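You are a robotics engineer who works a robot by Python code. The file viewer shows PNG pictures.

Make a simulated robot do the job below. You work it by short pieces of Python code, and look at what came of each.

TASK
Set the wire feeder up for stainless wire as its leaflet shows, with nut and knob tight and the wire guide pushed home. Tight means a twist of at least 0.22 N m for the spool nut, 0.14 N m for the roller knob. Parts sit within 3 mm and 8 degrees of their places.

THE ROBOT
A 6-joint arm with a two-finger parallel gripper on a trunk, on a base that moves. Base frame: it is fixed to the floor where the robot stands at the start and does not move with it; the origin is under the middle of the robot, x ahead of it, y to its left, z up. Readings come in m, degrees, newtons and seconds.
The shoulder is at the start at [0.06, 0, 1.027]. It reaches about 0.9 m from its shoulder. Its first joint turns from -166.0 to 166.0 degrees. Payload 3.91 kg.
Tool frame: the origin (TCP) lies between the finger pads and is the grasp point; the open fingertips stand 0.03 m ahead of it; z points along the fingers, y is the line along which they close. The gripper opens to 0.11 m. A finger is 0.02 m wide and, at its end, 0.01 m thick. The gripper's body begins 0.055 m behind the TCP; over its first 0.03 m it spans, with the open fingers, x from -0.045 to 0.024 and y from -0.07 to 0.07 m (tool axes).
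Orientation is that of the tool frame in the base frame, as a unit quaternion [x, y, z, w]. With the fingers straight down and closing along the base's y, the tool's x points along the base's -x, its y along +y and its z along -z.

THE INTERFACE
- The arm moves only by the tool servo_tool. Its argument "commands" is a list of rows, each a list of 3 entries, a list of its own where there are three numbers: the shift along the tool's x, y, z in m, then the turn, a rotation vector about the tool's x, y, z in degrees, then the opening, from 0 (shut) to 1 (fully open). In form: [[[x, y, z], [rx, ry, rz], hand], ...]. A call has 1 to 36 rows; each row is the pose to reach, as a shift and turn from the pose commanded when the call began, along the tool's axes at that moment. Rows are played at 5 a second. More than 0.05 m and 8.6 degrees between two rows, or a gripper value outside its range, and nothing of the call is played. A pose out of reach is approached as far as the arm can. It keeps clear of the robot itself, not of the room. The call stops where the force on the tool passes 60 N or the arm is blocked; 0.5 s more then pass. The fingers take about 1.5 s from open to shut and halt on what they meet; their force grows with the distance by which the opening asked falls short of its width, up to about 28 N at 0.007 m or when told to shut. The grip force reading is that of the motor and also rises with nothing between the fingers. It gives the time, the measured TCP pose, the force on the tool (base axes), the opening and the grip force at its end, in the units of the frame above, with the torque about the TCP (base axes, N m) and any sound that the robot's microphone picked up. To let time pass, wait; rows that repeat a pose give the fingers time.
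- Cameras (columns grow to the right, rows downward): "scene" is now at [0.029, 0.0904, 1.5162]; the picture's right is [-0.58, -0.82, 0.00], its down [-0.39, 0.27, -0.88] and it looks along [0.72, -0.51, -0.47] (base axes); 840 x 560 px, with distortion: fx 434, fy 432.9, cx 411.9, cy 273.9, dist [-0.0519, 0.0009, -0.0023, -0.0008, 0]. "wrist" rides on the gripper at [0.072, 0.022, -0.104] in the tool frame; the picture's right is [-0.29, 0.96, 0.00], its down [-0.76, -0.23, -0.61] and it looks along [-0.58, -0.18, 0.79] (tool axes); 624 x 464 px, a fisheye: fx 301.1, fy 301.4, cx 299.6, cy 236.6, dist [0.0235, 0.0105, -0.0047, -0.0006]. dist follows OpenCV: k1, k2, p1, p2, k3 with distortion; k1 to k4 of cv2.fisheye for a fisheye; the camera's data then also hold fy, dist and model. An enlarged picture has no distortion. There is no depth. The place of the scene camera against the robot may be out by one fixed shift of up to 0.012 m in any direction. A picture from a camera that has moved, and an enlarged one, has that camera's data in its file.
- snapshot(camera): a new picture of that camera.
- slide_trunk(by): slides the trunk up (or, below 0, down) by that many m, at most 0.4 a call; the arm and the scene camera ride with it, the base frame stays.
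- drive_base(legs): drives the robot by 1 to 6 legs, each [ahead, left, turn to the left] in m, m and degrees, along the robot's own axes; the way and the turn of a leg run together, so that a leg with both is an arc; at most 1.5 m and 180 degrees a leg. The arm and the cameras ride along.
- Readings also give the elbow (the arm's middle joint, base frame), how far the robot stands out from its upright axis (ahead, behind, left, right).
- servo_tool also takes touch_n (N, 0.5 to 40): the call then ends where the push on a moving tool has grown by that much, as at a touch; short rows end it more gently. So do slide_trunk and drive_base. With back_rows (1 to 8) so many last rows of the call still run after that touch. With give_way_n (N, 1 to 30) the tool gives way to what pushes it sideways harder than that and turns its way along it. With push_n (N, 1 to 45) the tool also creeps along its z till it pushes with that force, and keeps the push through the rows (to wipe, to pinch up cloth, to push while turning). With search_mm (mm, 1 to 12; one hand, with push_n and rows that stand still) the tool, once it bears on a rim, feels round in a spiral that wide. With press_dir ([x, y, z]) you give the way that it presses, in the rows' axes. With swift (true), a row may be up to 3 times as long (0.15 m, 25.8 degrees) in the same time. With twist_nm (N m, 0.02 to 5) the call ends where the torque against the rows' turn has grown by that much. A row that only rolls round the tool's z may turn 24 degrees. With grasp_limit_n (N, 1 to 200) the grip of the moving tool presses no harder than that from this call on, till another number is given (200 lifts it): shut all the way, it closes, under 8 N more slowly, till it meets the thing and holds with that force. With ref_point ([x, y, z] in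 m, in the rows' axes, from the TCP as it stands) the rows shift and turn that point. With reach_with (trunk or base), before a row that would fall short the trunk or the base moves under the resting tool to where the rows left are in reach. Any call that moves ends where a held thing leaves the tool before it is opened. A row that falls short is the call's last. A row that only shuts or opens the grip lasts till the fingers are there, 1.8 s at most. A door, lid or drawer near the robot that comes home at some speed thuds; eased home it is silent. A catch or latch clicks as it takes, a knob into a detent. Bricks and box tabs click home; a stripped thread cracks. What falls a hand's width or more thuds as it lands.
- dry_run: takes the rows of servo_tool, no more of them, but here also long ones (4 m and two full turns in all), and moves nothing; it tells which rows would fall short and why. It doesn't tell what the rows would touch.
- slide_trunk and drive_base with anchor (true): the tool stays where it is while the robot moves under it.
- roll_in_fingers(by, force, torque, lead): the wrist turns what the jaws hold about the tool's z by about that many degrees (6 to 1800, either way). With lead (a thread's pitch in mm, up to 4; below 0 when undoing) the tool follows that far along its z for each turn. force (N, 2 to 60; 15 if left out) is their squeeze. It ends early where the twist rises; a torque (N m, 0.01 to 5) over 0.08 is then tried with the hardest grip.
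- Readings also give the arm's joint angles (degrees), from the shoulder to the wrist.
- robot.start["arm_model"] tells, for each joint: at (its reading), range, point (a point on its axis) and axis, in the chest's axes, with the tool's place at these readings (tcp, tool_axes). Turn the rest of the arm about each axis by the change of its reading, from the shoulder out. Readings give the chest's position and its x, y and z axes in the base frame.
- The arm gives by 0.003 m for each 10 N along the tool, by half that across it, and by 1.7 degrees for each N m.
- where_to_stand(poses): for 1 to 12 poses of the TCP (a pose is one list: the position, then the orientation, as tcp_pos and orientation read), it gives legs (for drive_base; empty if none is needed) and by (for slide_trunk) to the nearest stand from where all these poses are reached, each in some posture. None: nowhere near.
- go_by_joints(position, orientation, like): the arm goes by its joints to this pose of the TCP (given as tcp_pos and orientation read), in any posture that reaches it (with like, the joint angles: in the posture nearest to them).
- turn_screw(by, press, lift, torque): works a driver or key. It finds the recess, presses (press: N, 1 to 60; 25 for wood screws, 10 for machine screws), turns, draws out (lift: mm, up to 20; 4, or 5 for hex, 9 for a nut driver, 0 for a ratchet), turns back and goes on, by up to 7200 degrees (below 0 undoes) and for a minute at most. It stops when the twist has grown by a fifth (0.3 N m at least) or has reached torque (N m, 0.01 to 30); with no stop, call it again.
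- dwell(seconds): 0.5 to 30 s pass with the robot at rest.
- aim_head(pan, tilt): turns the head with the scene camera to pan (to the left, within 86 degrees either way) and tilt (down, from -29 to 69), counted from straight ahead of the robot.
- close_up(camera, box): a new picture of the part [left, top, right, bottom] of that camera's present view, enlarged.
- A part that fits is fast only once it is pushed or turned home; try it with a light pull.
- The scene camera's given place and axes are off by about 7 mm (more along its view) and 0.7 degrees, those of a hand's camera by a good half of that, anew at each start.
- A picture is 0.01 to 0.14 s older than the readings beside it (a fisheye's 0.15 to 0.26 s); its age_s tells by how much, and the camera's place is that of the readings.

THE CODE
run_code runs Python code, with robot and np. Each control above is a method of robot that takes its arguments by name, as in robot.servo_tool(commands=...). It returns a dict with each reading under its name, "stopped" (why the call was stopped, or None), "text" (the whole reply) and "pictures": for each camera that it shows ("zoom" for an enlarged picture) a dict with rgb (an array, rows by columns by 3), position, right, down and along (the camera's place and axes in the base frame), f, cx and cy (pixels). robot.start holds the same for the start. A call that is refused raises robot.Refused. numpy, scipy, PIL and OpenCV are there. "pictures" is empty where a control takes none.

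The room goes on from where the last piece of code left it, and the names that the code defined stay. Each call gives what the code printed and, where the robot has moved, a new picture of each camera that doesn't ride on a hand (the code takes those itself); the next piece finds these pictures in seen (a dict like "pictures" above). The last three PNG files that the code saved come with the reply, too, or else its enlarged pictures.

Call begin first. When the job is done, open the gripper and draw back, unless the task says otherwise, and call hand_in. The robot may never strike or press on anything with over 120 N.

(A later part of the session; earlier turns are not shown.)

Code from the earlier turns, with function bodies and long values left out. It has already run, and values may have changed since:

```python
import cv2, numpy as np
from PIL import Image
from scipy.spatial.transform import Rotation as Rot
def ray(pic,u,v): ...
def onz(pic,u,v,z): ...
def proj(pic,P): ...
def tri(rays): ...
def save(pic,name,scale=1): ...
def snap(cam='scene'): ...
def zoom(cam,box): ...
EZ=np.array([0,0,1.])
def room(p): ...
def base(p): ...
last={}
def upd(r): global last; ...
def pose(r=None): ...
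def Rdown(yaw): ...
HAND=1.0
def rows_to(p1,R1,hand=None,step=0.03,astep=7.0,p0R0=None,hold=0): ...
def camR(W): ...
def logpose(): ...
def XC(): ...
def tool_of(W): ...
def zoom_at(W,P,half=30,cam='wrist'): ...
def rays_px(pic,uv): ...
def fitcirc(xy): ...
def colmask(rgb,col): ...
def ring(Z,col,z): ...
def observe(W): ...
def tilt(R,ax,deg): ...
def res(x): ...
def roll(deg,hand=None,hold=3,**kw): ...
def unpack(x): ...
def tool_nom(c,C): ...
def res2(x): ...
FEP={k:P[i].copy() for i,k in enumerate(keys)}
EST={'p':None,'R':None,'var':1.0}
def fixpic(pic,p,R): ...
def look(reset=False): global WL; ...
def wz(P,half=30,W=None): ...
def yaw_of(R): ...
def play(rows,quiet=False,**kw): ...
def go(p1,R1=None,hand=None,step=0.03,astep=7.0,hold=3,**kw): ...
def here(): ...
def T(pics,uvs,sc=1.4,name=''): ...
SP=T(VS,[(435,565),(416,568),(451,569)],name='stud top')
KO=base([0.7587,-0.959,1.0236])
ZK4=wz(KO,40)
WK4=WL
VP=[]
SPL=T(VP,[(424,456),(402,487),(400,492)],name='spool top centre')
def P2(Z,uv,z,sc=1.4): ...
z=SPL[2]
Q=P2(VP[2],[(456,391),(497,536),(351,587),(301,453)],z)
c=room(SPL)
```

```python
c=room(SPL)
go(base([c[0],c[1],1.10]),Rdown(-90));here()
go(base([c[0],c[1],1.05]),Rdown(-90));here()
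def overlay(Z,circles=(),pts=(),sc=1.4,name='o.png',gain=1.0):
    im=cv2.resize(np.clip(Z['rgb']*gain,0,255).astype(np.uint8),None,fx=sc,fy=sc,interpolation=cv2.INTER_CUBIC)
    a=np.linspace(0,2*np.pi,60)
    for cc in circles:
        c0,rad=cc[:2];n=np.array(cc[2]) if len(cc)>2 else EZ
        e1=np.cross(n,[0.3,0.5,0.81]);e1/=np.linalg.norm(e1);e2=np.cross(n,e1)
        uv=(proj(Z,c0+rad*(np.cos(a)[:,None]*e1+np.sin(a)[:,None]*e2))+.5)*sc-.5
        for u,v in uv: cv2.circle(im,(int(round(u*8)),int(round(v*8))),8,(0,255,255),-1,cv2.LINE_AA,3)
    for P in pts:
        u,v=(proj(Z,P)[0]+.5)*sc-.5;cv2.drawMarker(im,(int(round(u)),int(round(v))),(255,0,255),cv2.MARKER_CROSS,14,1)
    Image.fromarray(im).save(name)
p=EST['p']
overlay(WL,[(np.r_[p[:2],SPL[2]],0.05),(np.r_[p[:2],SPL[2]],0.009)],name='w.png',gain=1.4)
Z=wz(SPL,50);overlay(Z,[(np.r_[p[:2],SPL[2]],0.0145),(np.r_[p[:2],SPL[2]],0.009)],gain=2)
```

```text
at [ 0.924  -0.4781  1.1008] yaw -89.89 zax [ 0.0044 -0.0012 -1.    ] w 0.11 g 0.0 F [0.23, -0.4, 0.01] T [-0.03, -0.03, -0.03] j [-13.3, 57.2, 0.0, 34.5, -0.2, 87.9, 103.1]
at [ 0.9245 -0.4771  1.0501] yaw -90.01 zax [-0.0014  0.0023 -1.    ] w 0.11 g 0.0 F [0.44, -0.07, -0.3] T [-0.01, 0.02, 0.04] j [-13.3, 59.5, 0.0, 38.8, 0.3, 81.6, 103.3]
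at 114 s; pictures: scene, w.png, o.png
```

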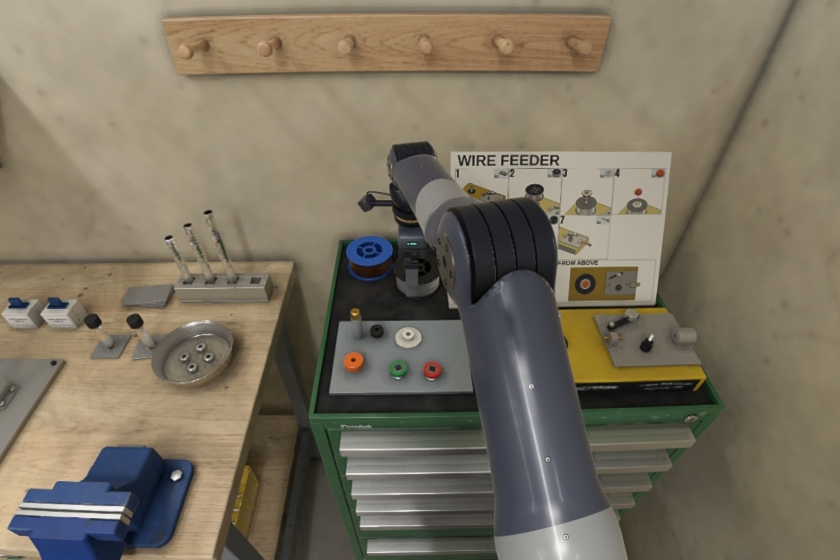

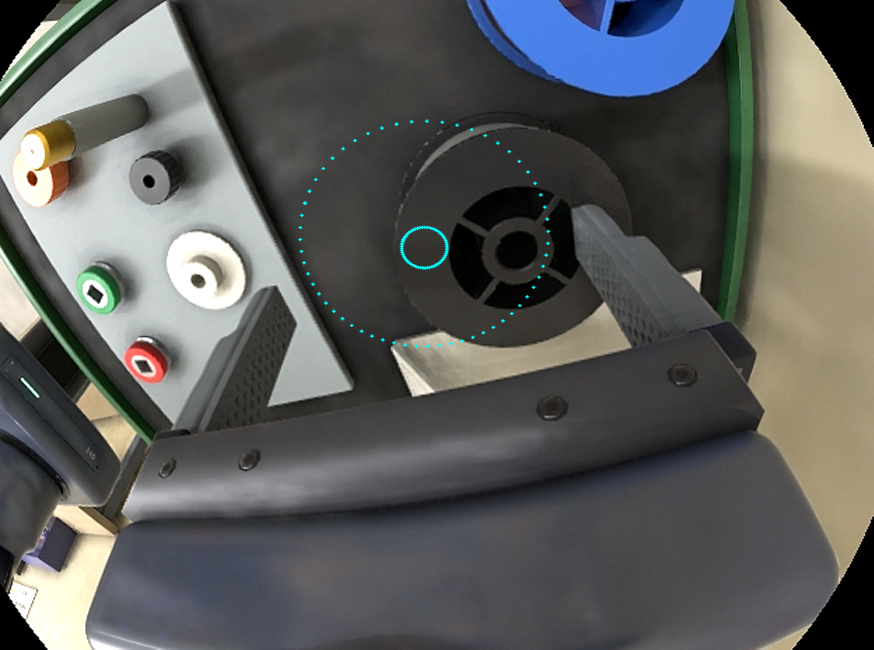

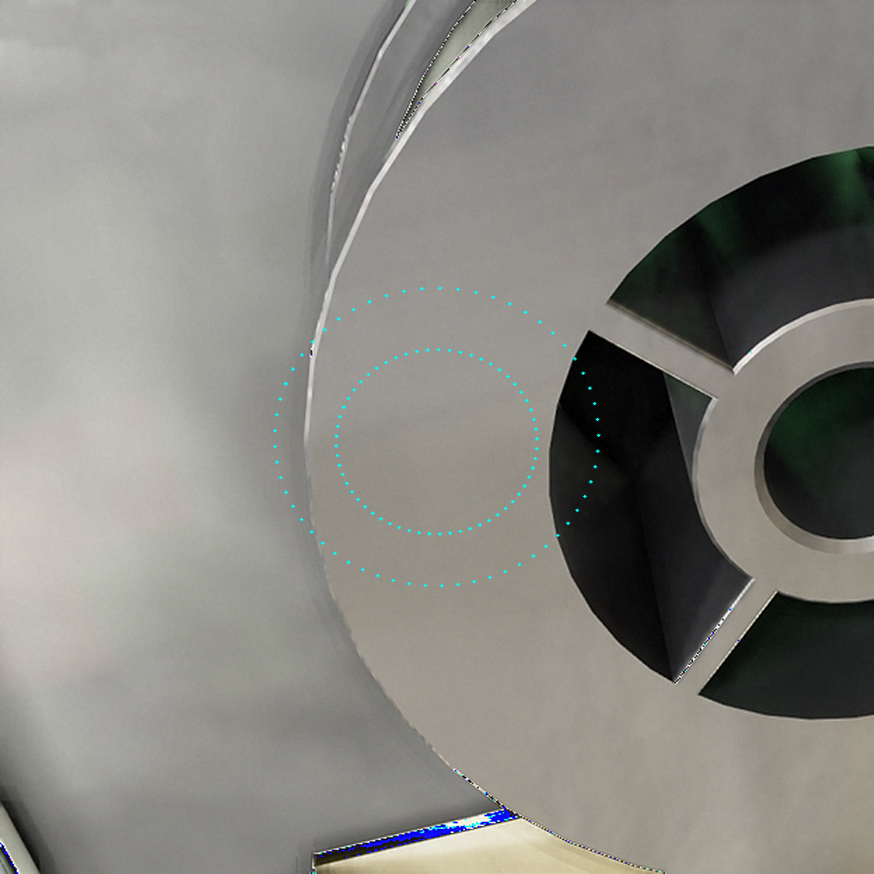

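```python
print(last['text'])
print('spool',P2(WL,[(517,250)],SPL[2]),room(SPL))
print('red',P2(WL,[(143,365)],0.9817),room(FEP['red']))
print('green',P2(WL,[(97,292)],0.9817),room(FEP['green']))
print('tray corner',P2(WL,[(354,388)],0.9647),'leaflet',P2(WL,[(392,346)],0.9626))
print(WL['raw'][0],WL['position'])
W=look();save(W,'w.png',1.4)
Z=zoom('scene',[330,200,500,400])
```

```text
clock: 113.5
tcp_pos: [0.986, -0.3263, 1.0508]
orientation: [0.65, 0.76, 0.001, -0.002]
force: [-0.2, -0.2, -0.1]
mean force: [0.44, -0.07, -0.3]
ft_torque: [-0.01, 0.02, 0.04]
width: 0.11
grasp_force: 0.0
joint angles: [-13.3, 59.5, 0.0, 38.8, 0.3, 81.6, 103.3]
elbow: [0.6806, -0.4546, 1.3357]
joints allow a turn about the tool's z of: [60.0, -270.0]
trunk travel left (down, up): [-0.567, 0.023]
robot x, y, heading: [0.3402, -0.5754, 9.2]
stands out: [0.741, 0.296, 0.296, 0.296]
chest position: [0.3484, -0.5742, 1.1256]
chest axes: [[0.9875, 0.1577, -0.0013], [-0.1577, 0.9875, -0.0008], [0.0011, 0.001, 1.0]]
head pan, tilt: [0.0, 42.0]
spool [[ 0.9604 -0.488   1.0032]] [ 0.9241 -0.4778  1.0032]
red [[ 0.7276 -0.5088  0.9817]] [ 0.7261 -0.5107  0.9817]
green [[ 0.7332 -0.452   0.9817]] [ 0.7291 -0.453   0.9818]
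tray corner [[ 0.8497 -0.5765  0.9647]] leaflet [[ 0.8837 -0.552   0.9626]]
[ 0.9988 -0.251   1.1548] [ 0.996  -0.2538  1.1547]
at 114 s; pictures: w.png
```

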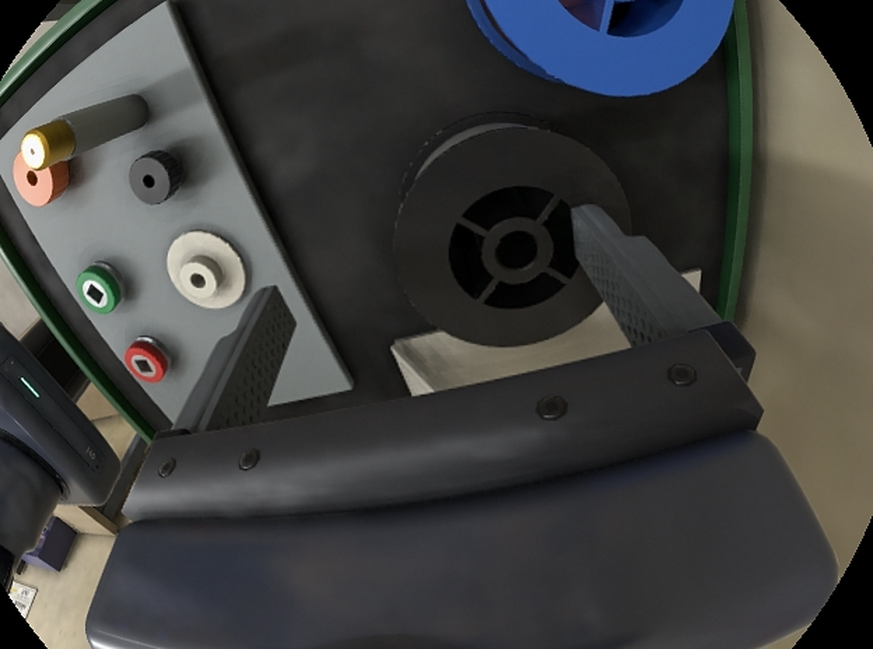

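```python
SPL0=SPL.copy();SPL=base([0.9604,-0.488,1.0032])
VP=[wz(SPL,100)];save(VP[0],'z1.png',1.4)
go(base([0.924,-0.478,1.10]),Rdown(-90));here()
go(base([0.93,-0.46,1.10]),Rdown(-50));here()
VP.append(wz(SPL,100));save(VP[1],'z2.png',1.4)
save(WL,'w.png',1.4)
```

```text
at [ 0.9244 -0.4782  1.1002] yaw -90.00 zax [-0.0009  0.0029 -1.    ] w 0.11 g 0.0 F [-0.38, 0.02, 0.65] T [-0.04, 0.0, 0.0] j [-13.1, 57.6, 0.0, 33.8, 0.3, 88.5, 103.2]
at [ 0.9296 -0.4597  1.1002] yaw -50.00 zax [-0.0004 -0.0022 -1.    ] w 0.11 g 0.0 F [-0.23, 0.17, 0.01] T [0.02, 0.03, -0.04] j [-14.8, 59.9, 0.0, 29.5, -0.1, 90.5, 64.9]
at 117 s; pictures: scene, z1.png, z2.png, w.png
```

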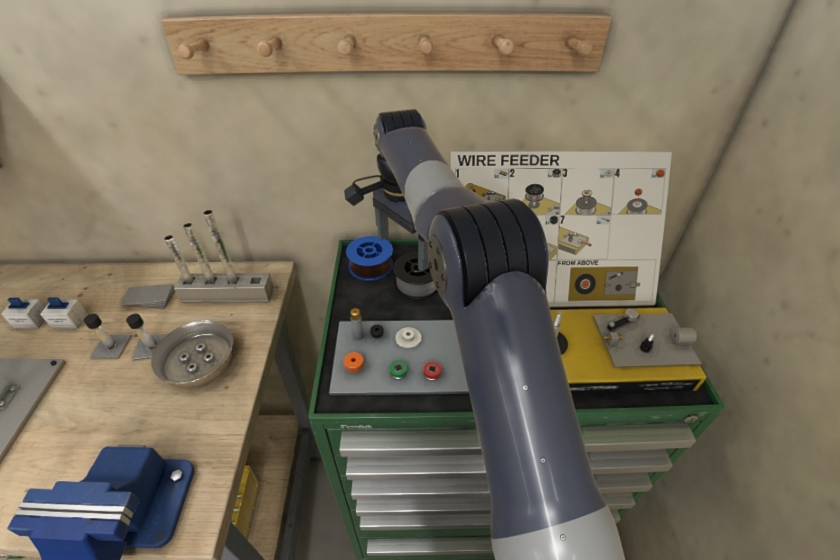

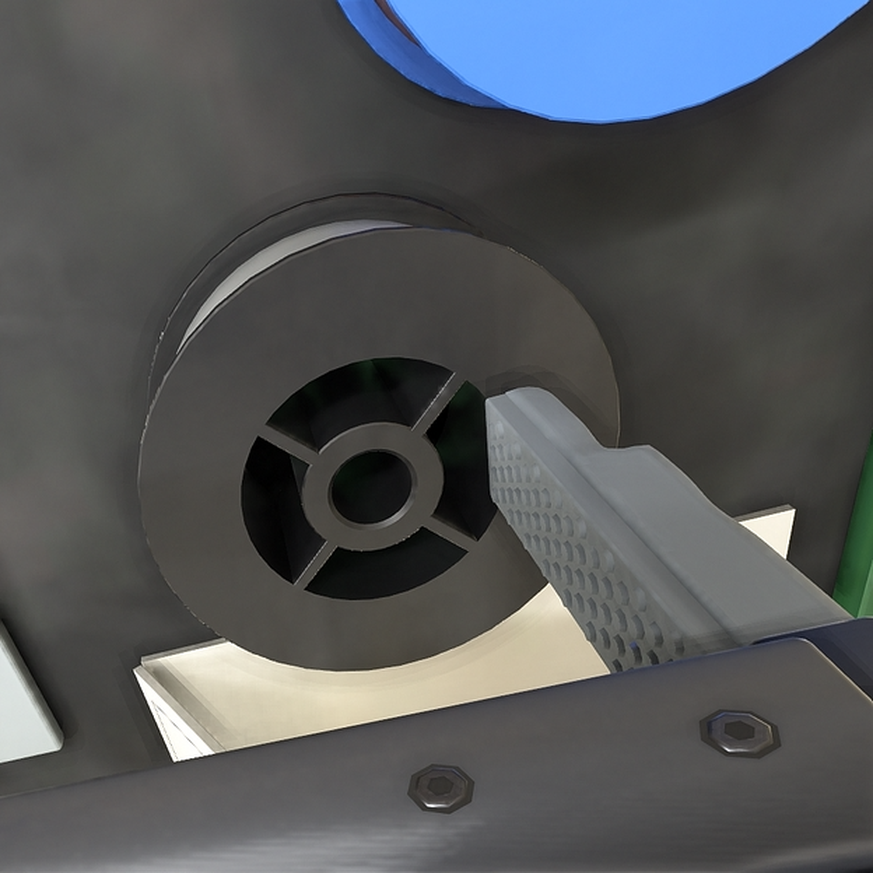

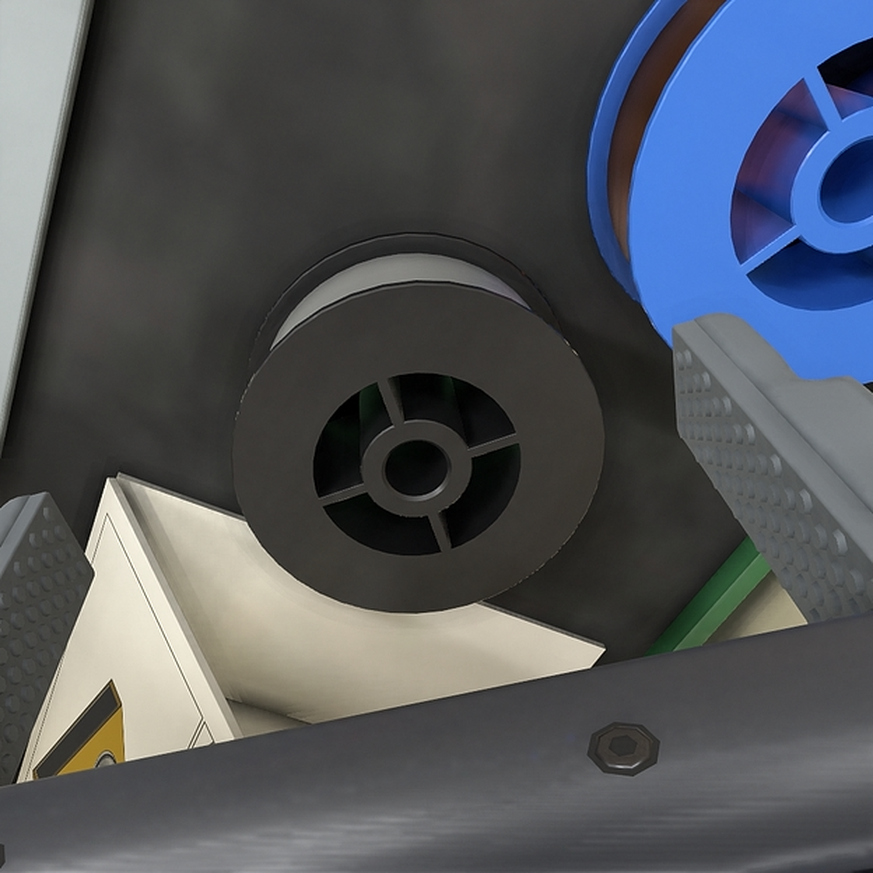

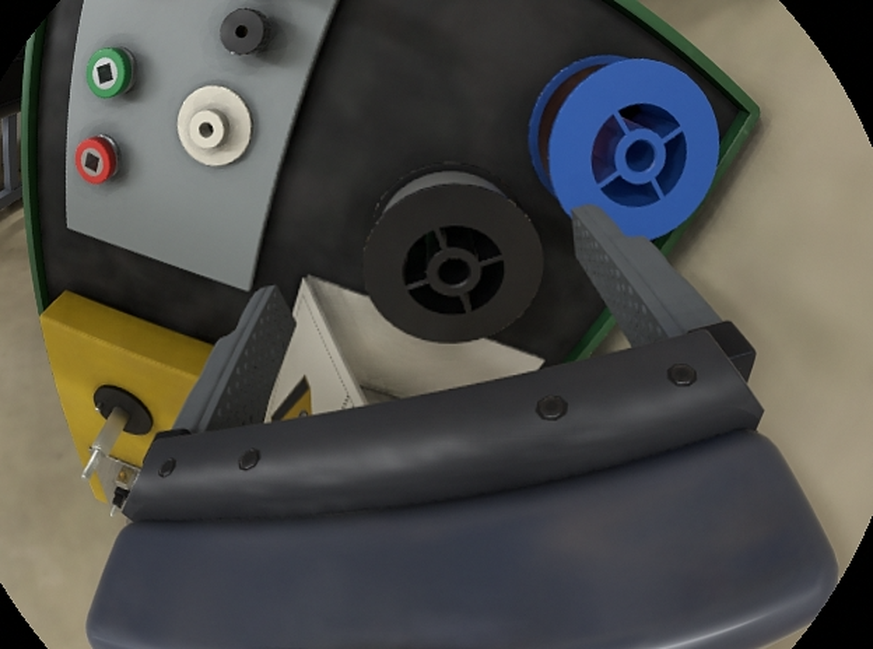

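```python
SPL=T(VP,[(373,488),(416,469)],name='spool')
c=room(SPL);z=SPL[2]
Q=P2(VP[0],[(461,377),(473,546),(298,587),(261,430)],z)
print('spokes',np.degrees(np.arctan2(*(Q-c)[:,[1,0]].T)))
def overlay(Z,circles=(),pts=(),sc=1.4,name='o.png',gain=1.0):
    im=cv2.resize((255*(np.asarray(Z['rgb'],float)/255)**(1/gain)).astype(np.uint8),None,fx=sc,fy=sc,interpolation=cv2.INTER_CUBIC)
    a=np.linspace(0,2*np.pi,48)
    for cc in circles:
        c0,rad=cc[:2];n=np.array(cc[2]) if len(cc)>2 else EZ
        e1=np.cross(n,[0.3,0.5,0.81]);e1/=np.linalg.norm(e1);e2=np.cross(n,e1)
        uv=(proj(Z,c0+rad*(np.cos(a)[:,None]*e1+np.sin(a)[:,None]*e2))+.5)*sc-.5
        for u,v in uv: cv2.circle(im,(int(round(u*8)),int(round(v*8))),8,(0,255,255),-1,cv2.LINE_AA,3)
    for P in pts:
        u,v=(proj(Z,P)[0]+.5)*sc-.5;cv2.drawMarker(im,(int(round(u)),int(round(v))),(255,0,255),cv2.MARKER_CROSS,14,1)
    Image.fromarray(im).save(name)
go(base([0.94,-0.47,1.10]),Rdown(-90))
go(base([c[0],c[1],1.055]),Rdown(-90),step=0.01,touch_n=5);here()
p=EST['p']
overlay(WL,[(np.r_[p[:2],SPL[2]],0.05),(np.r_[p[:2],SPL[2]],0.009)],name='w.png',gain=1.2)
Z=wz(SPL,50);overlay(Z,[(np.r_[p[:2],SPL[2]],0.0145),(np.r_[p[:2],SPL[2]],0.009)],gain=1.3)
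```

```text
spool [ 0.961  -0.4888  1.0034] [0.27 0.27]
spokes [  44.2139  -46.072  -135.5111  135.8472]
at [ 0.9611 -0.489   1.0551] yaw -89.97 zax [-0.0006 -0.0001 -1.    ] w 0.11 g 0.0 F [-0.18, 0.25, 0.15] T [-0.01, 0.01, 0.02] j [-11.6, 67.3, 0.0, 23.0, 0.0, 89.7, 101.7]
at 121 s; pictures: scene, w.png, o.png
```

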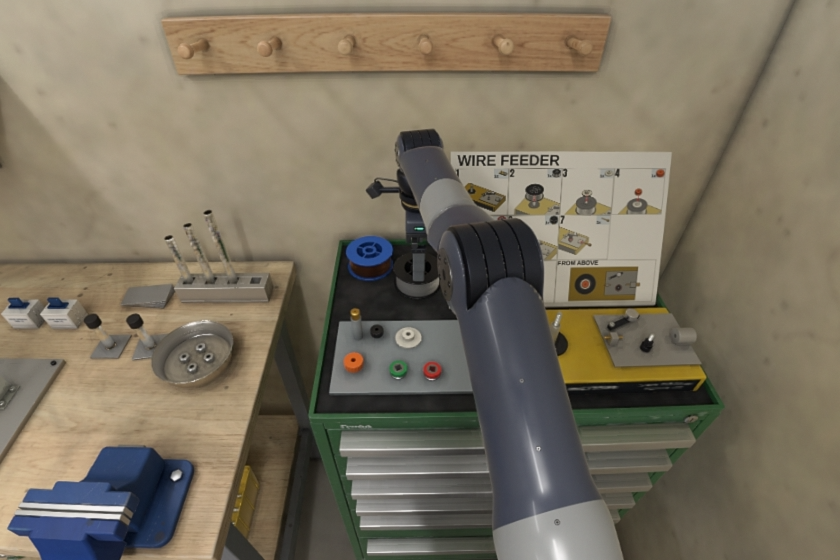

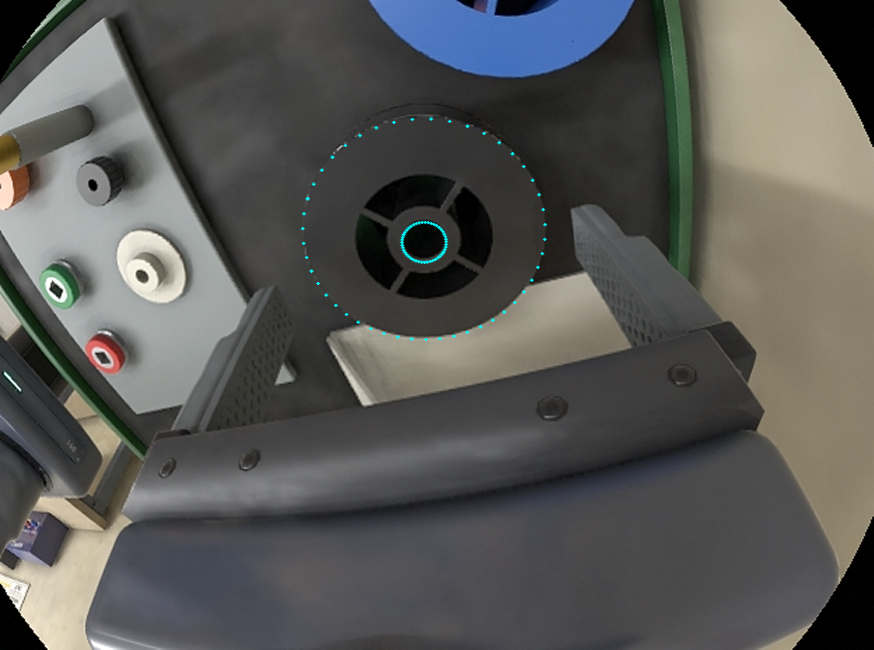

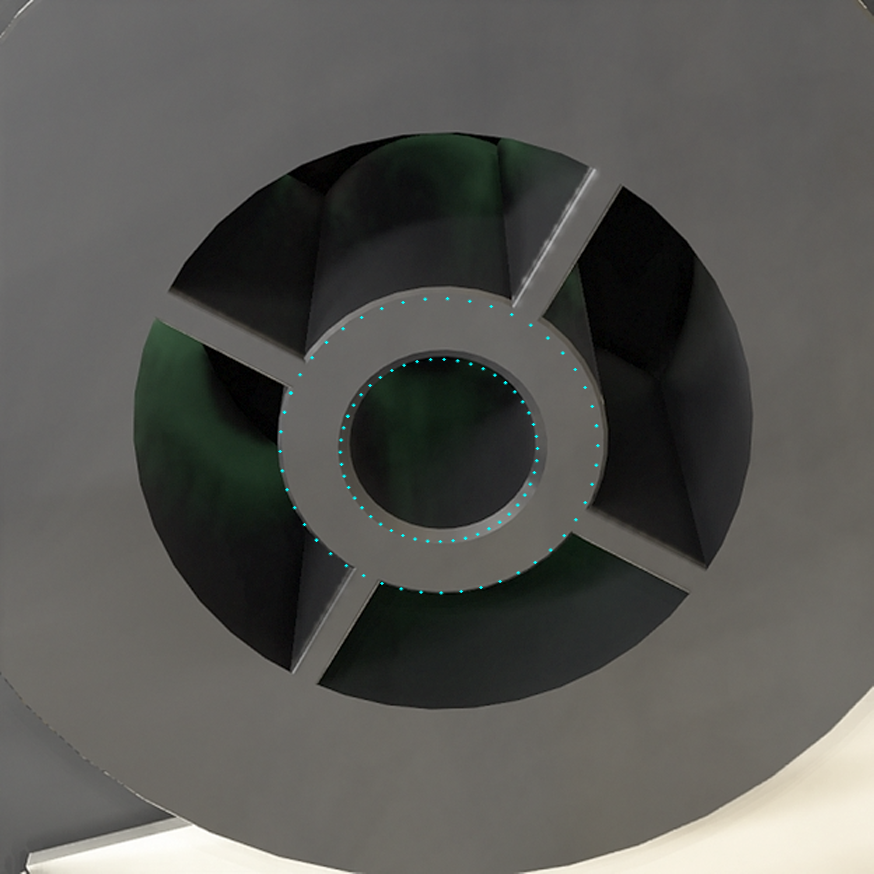

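```python
c=c+np.array([0.0003,0.0004,0])
r=go(base([c[0],c[1],0.997]),Rdown(-90),step=0.005,touch_n=4);here()
if not r['stopped']:
    r=go(base([c[0],c[1],0.985]),Rdown(-90),step=0.0006,touch_n=3);here()
print(r['text'])
save(WL,'w.png',1.4)
```

```text
at [ 0.9617 -0.4886  0.9969] yaw -90.01 zax [-0.0005 -0.0002 -1.    ] w 0.11 g 0.1 F [-0.27, -0.05, 0.13] T [0.0, -0.02, 0.01] j [-11.6, 69.9, 0.0, 27.7, 0.0, 82.3, 101.7]
STOPPED: stopped in row 18: the force on the tool changed by as much as was asked; the commanded pose now lies on the row's line, as far along as the tool got
at [ 0.9624 -0.4884  0.9888] yaw -89.94 zax [-0.0003 -0.0001 -1.    ] w 0.11 g 0.0 F [-0.3, -0.3, -0.1] T [0.01, 0.0, 0.02] j [-11.7, 70.3, 0.0, 28.2, 0.0, 81.4, 101.7]
clock: 128.5
tcp_pos: [1.0255, -0.3329, 0.9899]
orientation: [0.649, 0.761, 0.0, -0.001]
force: [-0.3, -0.3, -0.1]
ft_torque: [0.01, 0.0, 0.02]
width: 0.11
grasp_force: 0.0
joint angles: [-11.7, 70.3, 0.0, 28.2, 0.0, 81.4, 101.7]
elbow: [0.7187, -0.4512, 1.2767]
joints allow a turn about the tool's z of: [70.0, -270.0]
trunk travel left (down, up): [-0.565, 0.025]
robot x, y, heading: [0.3402, -0.5754, 9.2]
stands out: [0.778, 0.296, 0.296, 0.296]
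chest position: [0.3478, -0.5758, 1.1257]
chest axes: [[0.9875, 0.1577, -0.0013], [-0.1577, 0.9875, -0.0008], [0.0012, 0.001, 1.0]]
head pan, tilt: [0.0, 42.0]
stopped in row 18: the force on the tool changed by as much as was asked; the commanded pose now lies on the row's line, as far along as the tool got
at 129 s; pictures: scene, w.png
```

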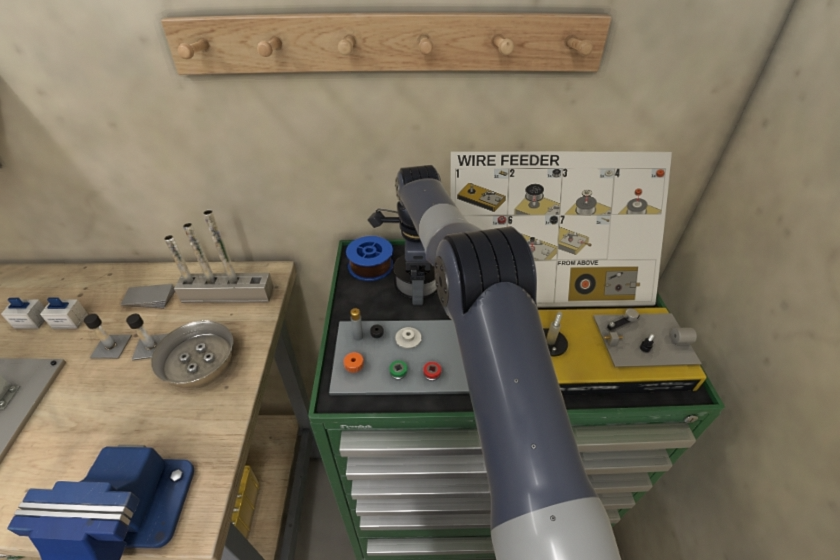

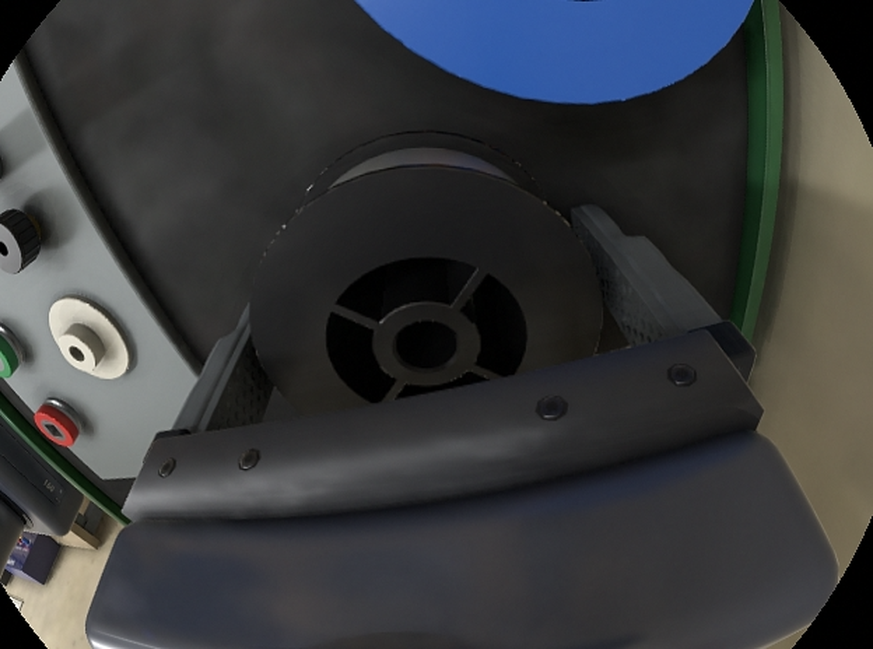

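```python
def grip(h,n=2,**kw):
    global HAND
    HAND=h
    return play([[[0,0,0],[0,0,0],float(h)]]*n,**kw)
def rel(d,rv=(0,0,0),step=0.005,hold=3,**kw):
    # d in room axes
    return go(EST['p']+base(d),Rot.from_rotvec(base(rv),degrees=True).as_matrix()@EST['R'],step=step,hold=hold,**kw)
rel([0,0,0.0006]);here()
r=grip(0.0,4);here()
rel([0,0,0.012],step=0.003);here()
Z=wz(EST['p']+[0,0,0.0138],50);p=EST['p'];overlay(Z,[(p+[0,0,0.0138],0.015)],gain=1.3);ZS=Z
save(WL,'w.png',1.4)
```

```text
at [ 0.9624 -0.4884  0.9891] yaw -89.95 zax [-0.0004 -0.0002 -1.    ] w 0.11 g 0.0 F [0.08, 0.13, 0.2] T [0.0, 0.02, 0.0] j [-11.7, 70.3, 0.0, 28.2, 0.0, 81.4, 101.8]
(reset by [-0.8802 -0.1924  2.3266] 0.14 )
at [ 0.9615 -0.4886  0.9915] yaw -89.99 zax [ 0.0014 -0.0018 -1.    ] w 0.0999 g 27.9 F [0.0, -0.01, 1.75] T [-0.25, 0.54, -0.01] j [-11.7, 70.2, 0.0, 28.2, -0.1, 81.5, 101.8]
at [ 0.9617 -0.4882  1.0026] yaw -89.99 zax [ 0.0002 -0.0022 -1.    ] w 0.0999 g 27.7 F [-0.04, -0.16, -9.78] T [0.0, -0.01, 0.02] j [-11.8, 69.3, 0.0, 27.9, -0.1, 82.7, 101.9]
at 133 s; pictures: scene, o.png, w.png
```

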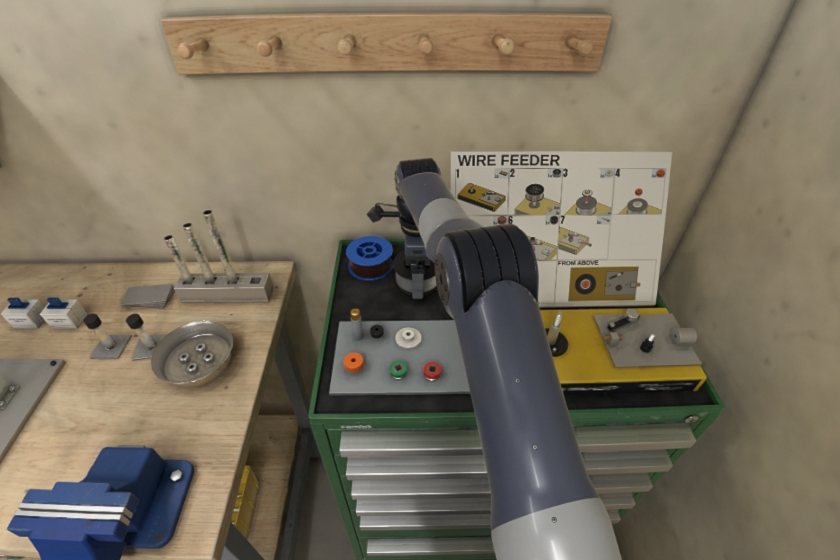

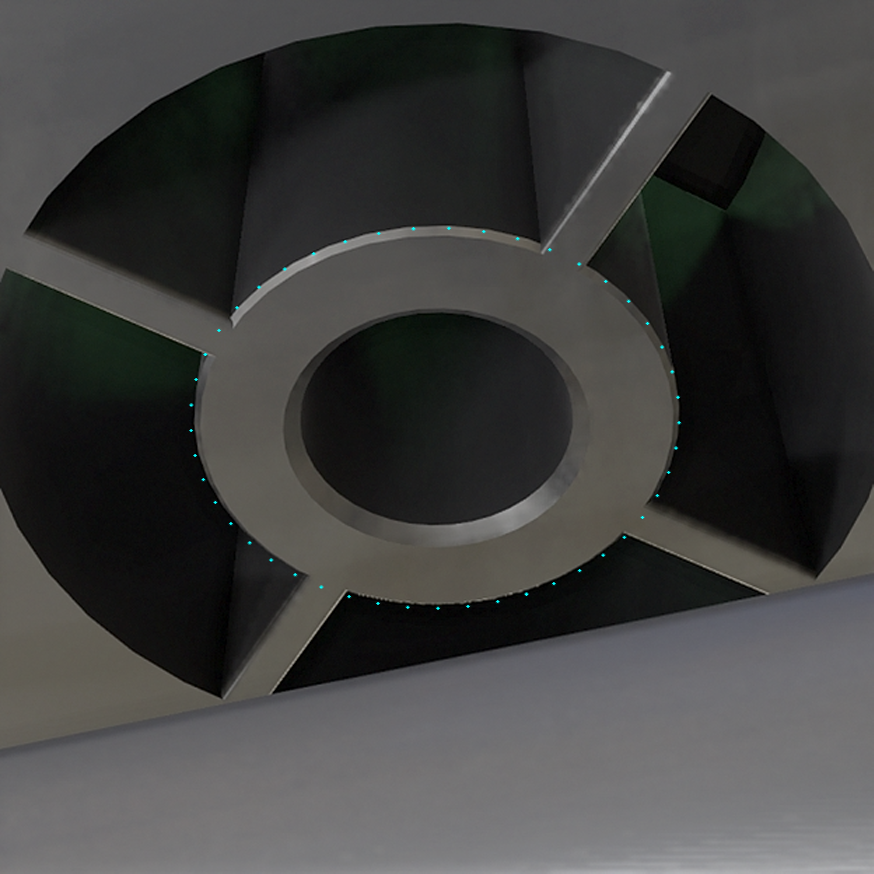

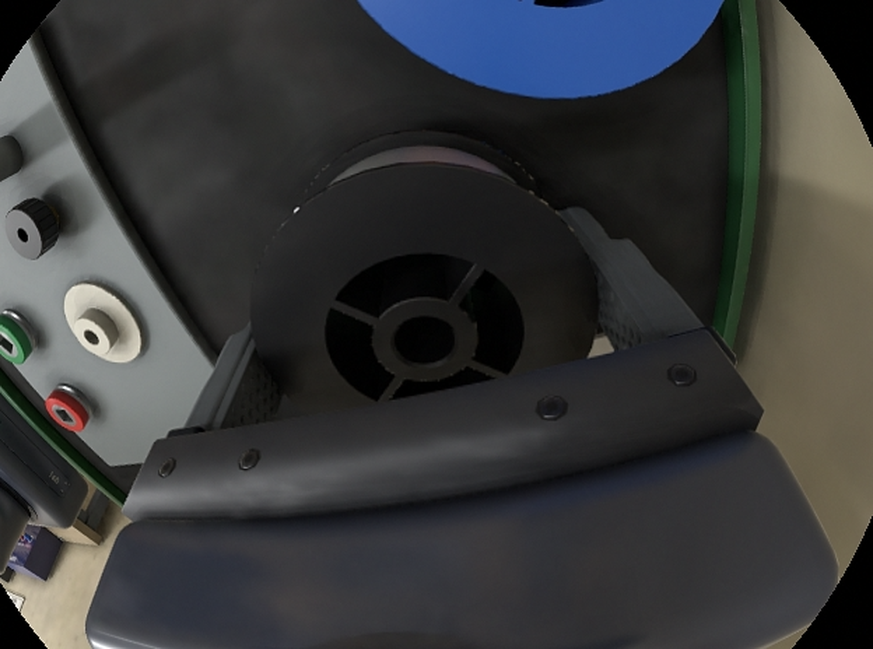

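```python
def sgo(p1,R1=None,vmax=0.02,hold=3,**kw):
    # smooth-start, smooth-stop straight move
    R1=EST['R'] if R1 is None else R1
    p0,R0=EST['p'],EST['R'];dp=R0.T@(np.array(p1)-p0);rv=Rot.from_matrix(R0.T@R1).as_rotvec(degrees=True)
    assert abs(last['joint angles'][6]+rv[2])<165
    n=int(np.ceil(max(np.linalg.norm(dp)/vmax,np.linalg.norm(rv)/7)*1.58));n=max(n,2)
    if n>36-hold:
        Rm=R0@Rot.from_rotvec(rv/2,degrees=True).as_matrix();r=sgo((p0+np.array(p1))/2,Rm,vmax,1,**kw)
        return r if r['stopped'] else sgo(p1,R1,vmax,hold,**kw)
    f=(1-np.cos(np.pi*np.arange(1,n+1)/n))/2
    rows=[[(dp*a).tolist(),(rv*a).tolist(),float(HAND)] for a in f]
    return play(rows+[rows[-1]]*hold,**kw)
sgo(base([0.955,-0.485,1.07]),Rdown(-90));here()
sgo(base([0.78,-0.485,1.14]),Rdown(-90));here()
sp=room(SP)
sgo(base([sp[0],sp[1]+0.075,1.14]),Rdown(-90));here()
save(WL,'w.png',1.4)
```

```text
at [ 0.9545 -0.4848  1.0698] yaw -90.02 zax [ 0.0003 -0.0016 -1.    ] w 0.0999 g 27.6 F [0.09, 0.19, -10.03] T [0.02, 0.01, 0.01] j [-12.2, 64.8, 0.0, 25.2, -0.1, 89.9, 102.3]
at [ 0.7795 -0.4849  1.1395] yaw -90.00 zax [ 0.0001  0.003  -1.    ] w 0.0999 g 27.4 F [0.1, -0.64, -9.64] T [0.03, -0.01, -0.02] j [-16.3, 31.2, 0.0, 72.0, 0.3, 76.6, 106.3]
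(reset by [-0.0727 -1.6519 -2.0202] 0.26 )
at [ 0.7625 -0.6415  1.138 ] yaw -89.97 zax [-0.0004  0.0045 -1.    ] w 0.0999 g 28.1 F [-0.21, 0.14, -10.15] T [0.0, 0.0, 0.02] j [2.6, 26.0, 0.0, 79.7, 0.4, 74.3, 87.4]
at 142 s; pictures: scene, w.png
```

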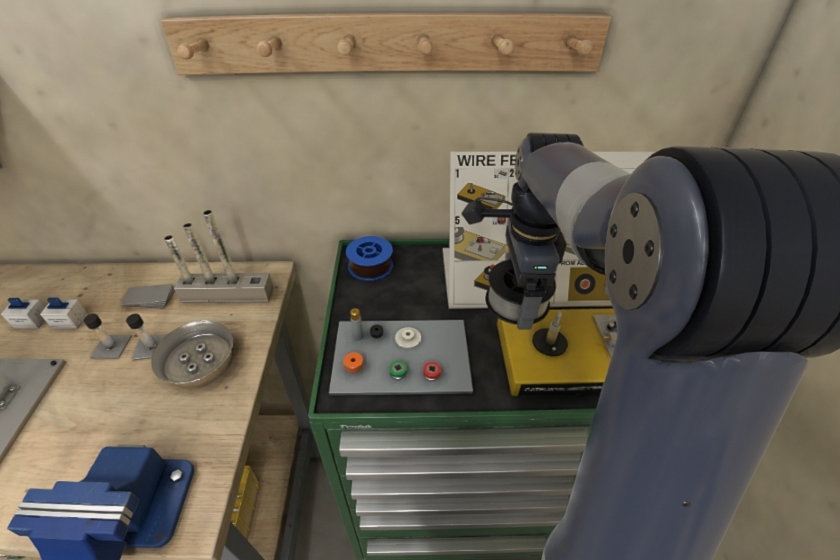

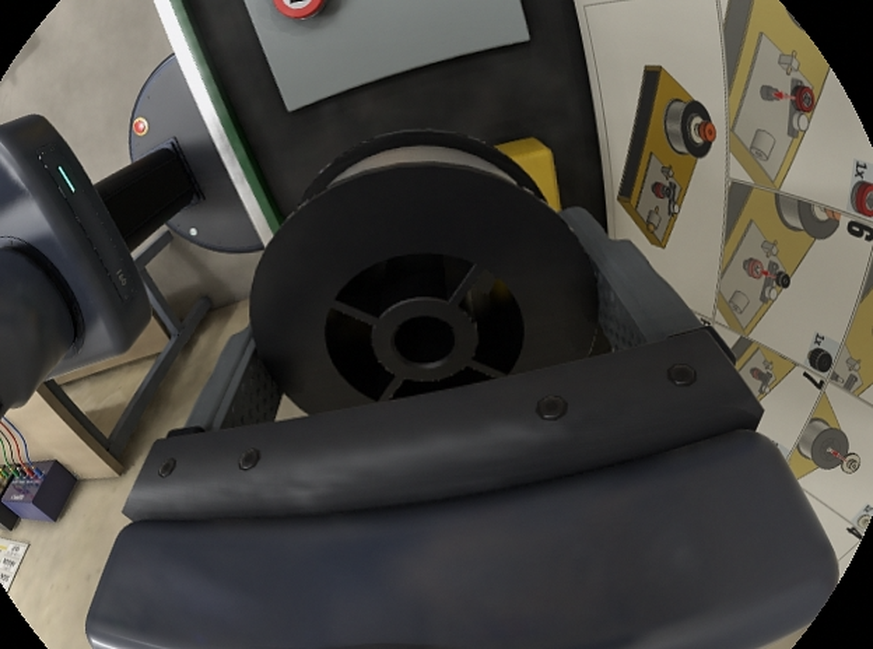

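```python
sgo(base([sp[0],sp[1],1.135]),Rdown(-90));here()
sgo(base([sp[0],sp[1],1.120]),Rdown(-90),vmax=0.005);here()
overlay(WL,[],[base([0.84,-0.6413,1.0038]),base([0.8483,-0.5764,0.9647])],name='w.png')
Z=zoom('scene',[490,250,640,390]);save(Z,'s.png')
Z=wz(base([0.84,-0.6413,1.0038]),25);overlay(Z,[],[base([0.84,-0.6413,1.0038])])
```

```text
(reset by [0.1741 0.108  2.3436] 0.21 )
at [ 0.7628 -0.7147  1.1373] yaw -89.98 zax [-0.0006 -0.0037 -1.    ] w 0.0999 g 27.9 F [0.27, -0.04, -9.78] T [-0.02, -0.03, 0.02] j [11.6, 27.3, 0.0, 78.1, -0.1, 74.5, 78.6]
at [ 0.7625 -0.714   1.1201] yaw -90.02 zax [-0.0004 -0.0018 -1.    ] w 0.0999 g 27.9 F [-0.16, 0.15, -10.59] T [-0.01, 0.04, -0.01] j [11.4, 28.3, 0.0, 80.0, -0.1, 71.7, 78.7]
at 146 s; pictures: scene, w.png, s.png, o.png
```

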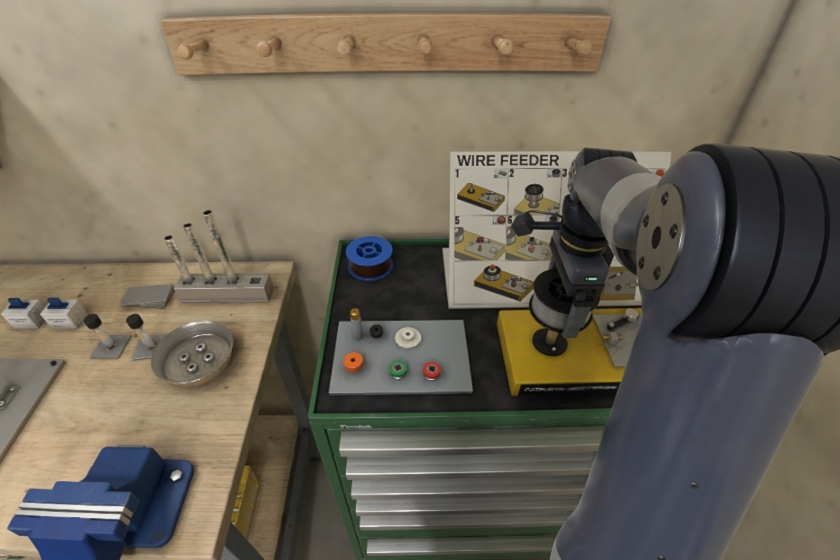

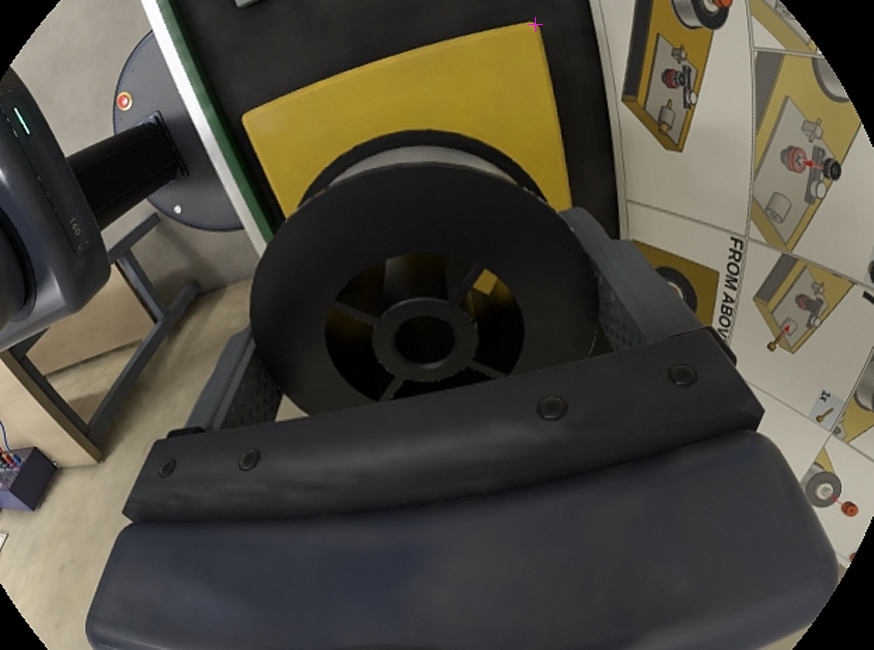

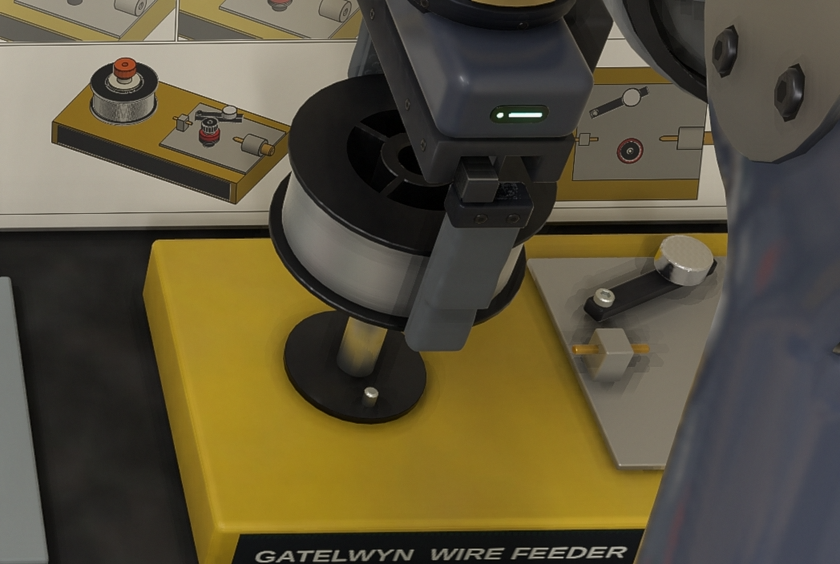

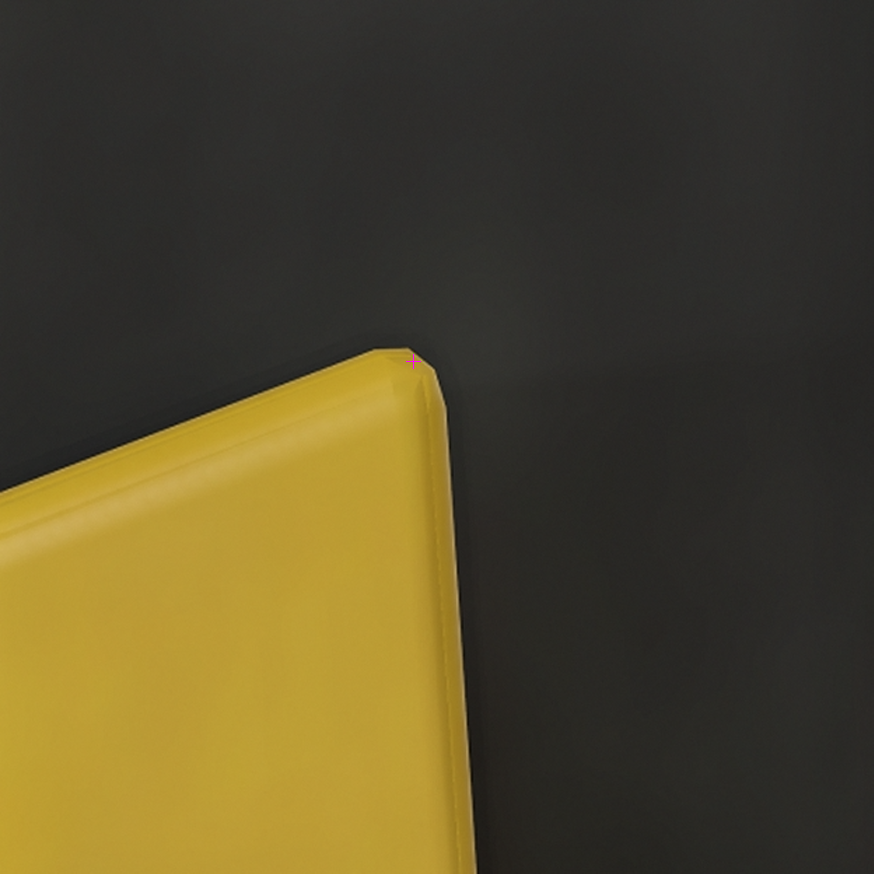

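```python
r=go(base([sp[0],sp[1],1.090]),Rdown(-90),step=0.003,touch_n=4);here()
if not r['stopped']:
    r=go(base([sp[0],sp[1],1.070]),Rdown(-90),step=0.0012,touch_n=5);here()
Z=zoom('scene',[490,250,640,390]);save(Z,'s.png')
```

```text
at [ 0.7624 -0.7148  1.0898] yaw -89.93 zax [ 0.0008  0.0019 -1.    ] w 0.0999 g 28.1 F [-0.07, -0.05, -10.05] T [0.0, 0.04, 0.04] j [11.7, 30.4, 0.0, 82.6, 0.2, 66.9, 78.3]
at [ 0.7628 -0.7149  1.0698] yaw -90.02 zax [ 0.0005  0.0013 -1.    ] w 0.0999 g 27.7 F [-0.25, 0.11, -10.27] T [-0.02, -0.01, 0.0] j [11.7, 32.0, 0.0, 83.8, 0.2, 64.0, 78.3]
at 154 s; pictures: scene, s.png
```

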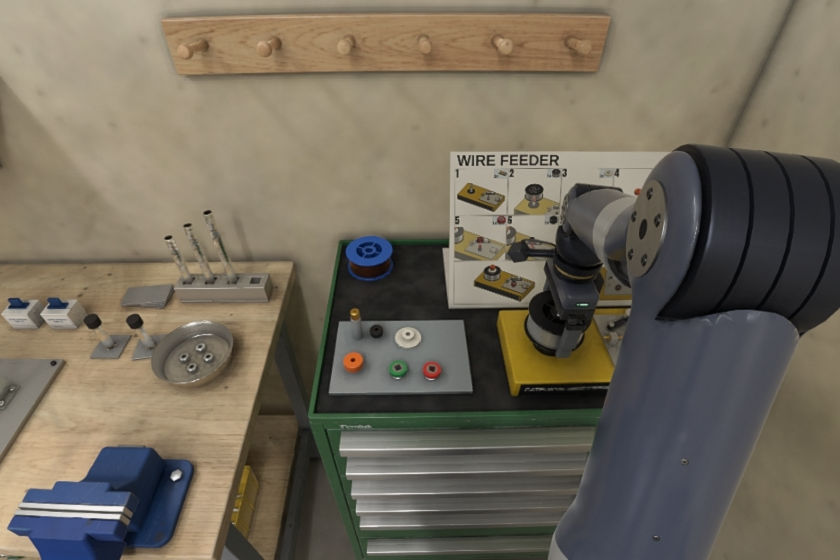

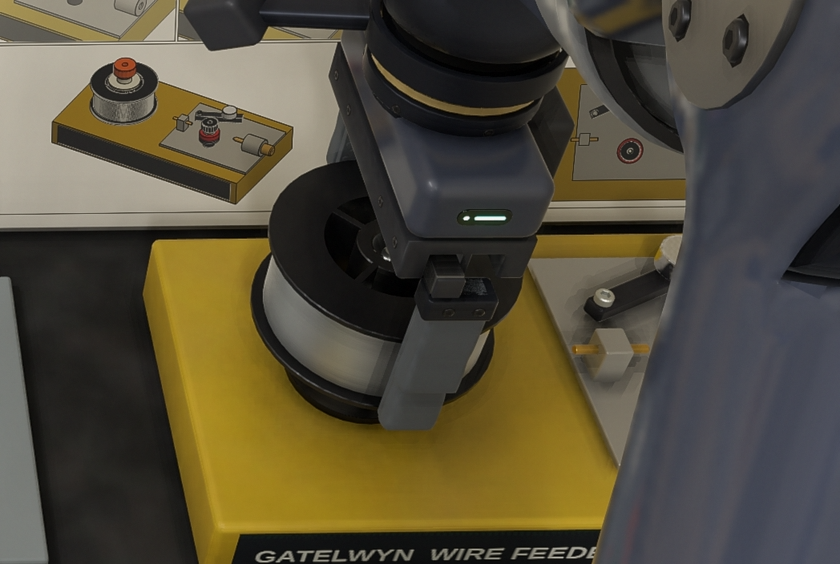

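```python
r=go(base([sp[0],sp[1],1.050]),Rdown(-90),step=0.003,touch_n=5);here()
if not r['stopped']:
    r=go(base([sp[0],sp[1],1.033]),Rdown(-90),step=0.0007,touch_n=8);here()
r=upd(robot.dwell(seconds=0.6));print(r['mean force'],r['ft_torque'])
Z=wz(SP-[0,0,0.015],70);overlay(Z,[(np.r_[SP[:2],1.053],0.015)],[SP],gain=1.3)
Z=zoom('scene',[490,270,640,390]);save(Z,'s.png')
```

```text
at [ 0.7625 -0.7148  1.0497] yaw -90.02 zax [ 0.0012  0.0016 -1.    ] w 0.0999 g 27.8 F [0.05, -0.04, -9.93] T [-0.01, 0.05, 0.01] j [11.7, 33.7, 0.0, 85.3, 0.2, 60.9, 78.3]
STOPPED: stopped in row 19: the force on the tool changed by as much as was asked; the commanded pose now lies on the row's line, as far along as the tool got
at [ 0.7626 -0.7142  1.0392] yaw -89.95 zax [ 0.0003 -0.0016 -1.    ] w 0.0999 g 28.0 F [0.1, -0.9, -9.8] T [0.01, -0.02, -0.04] j [11.5, 34.5, 0.0, 85.8, -0.1, 59.7, 78.6]
[-0.36, -0.29, -9.9] [0.01, 0.02, -0.02]
at 161 s; pictures: scene, o.png, s.png
```

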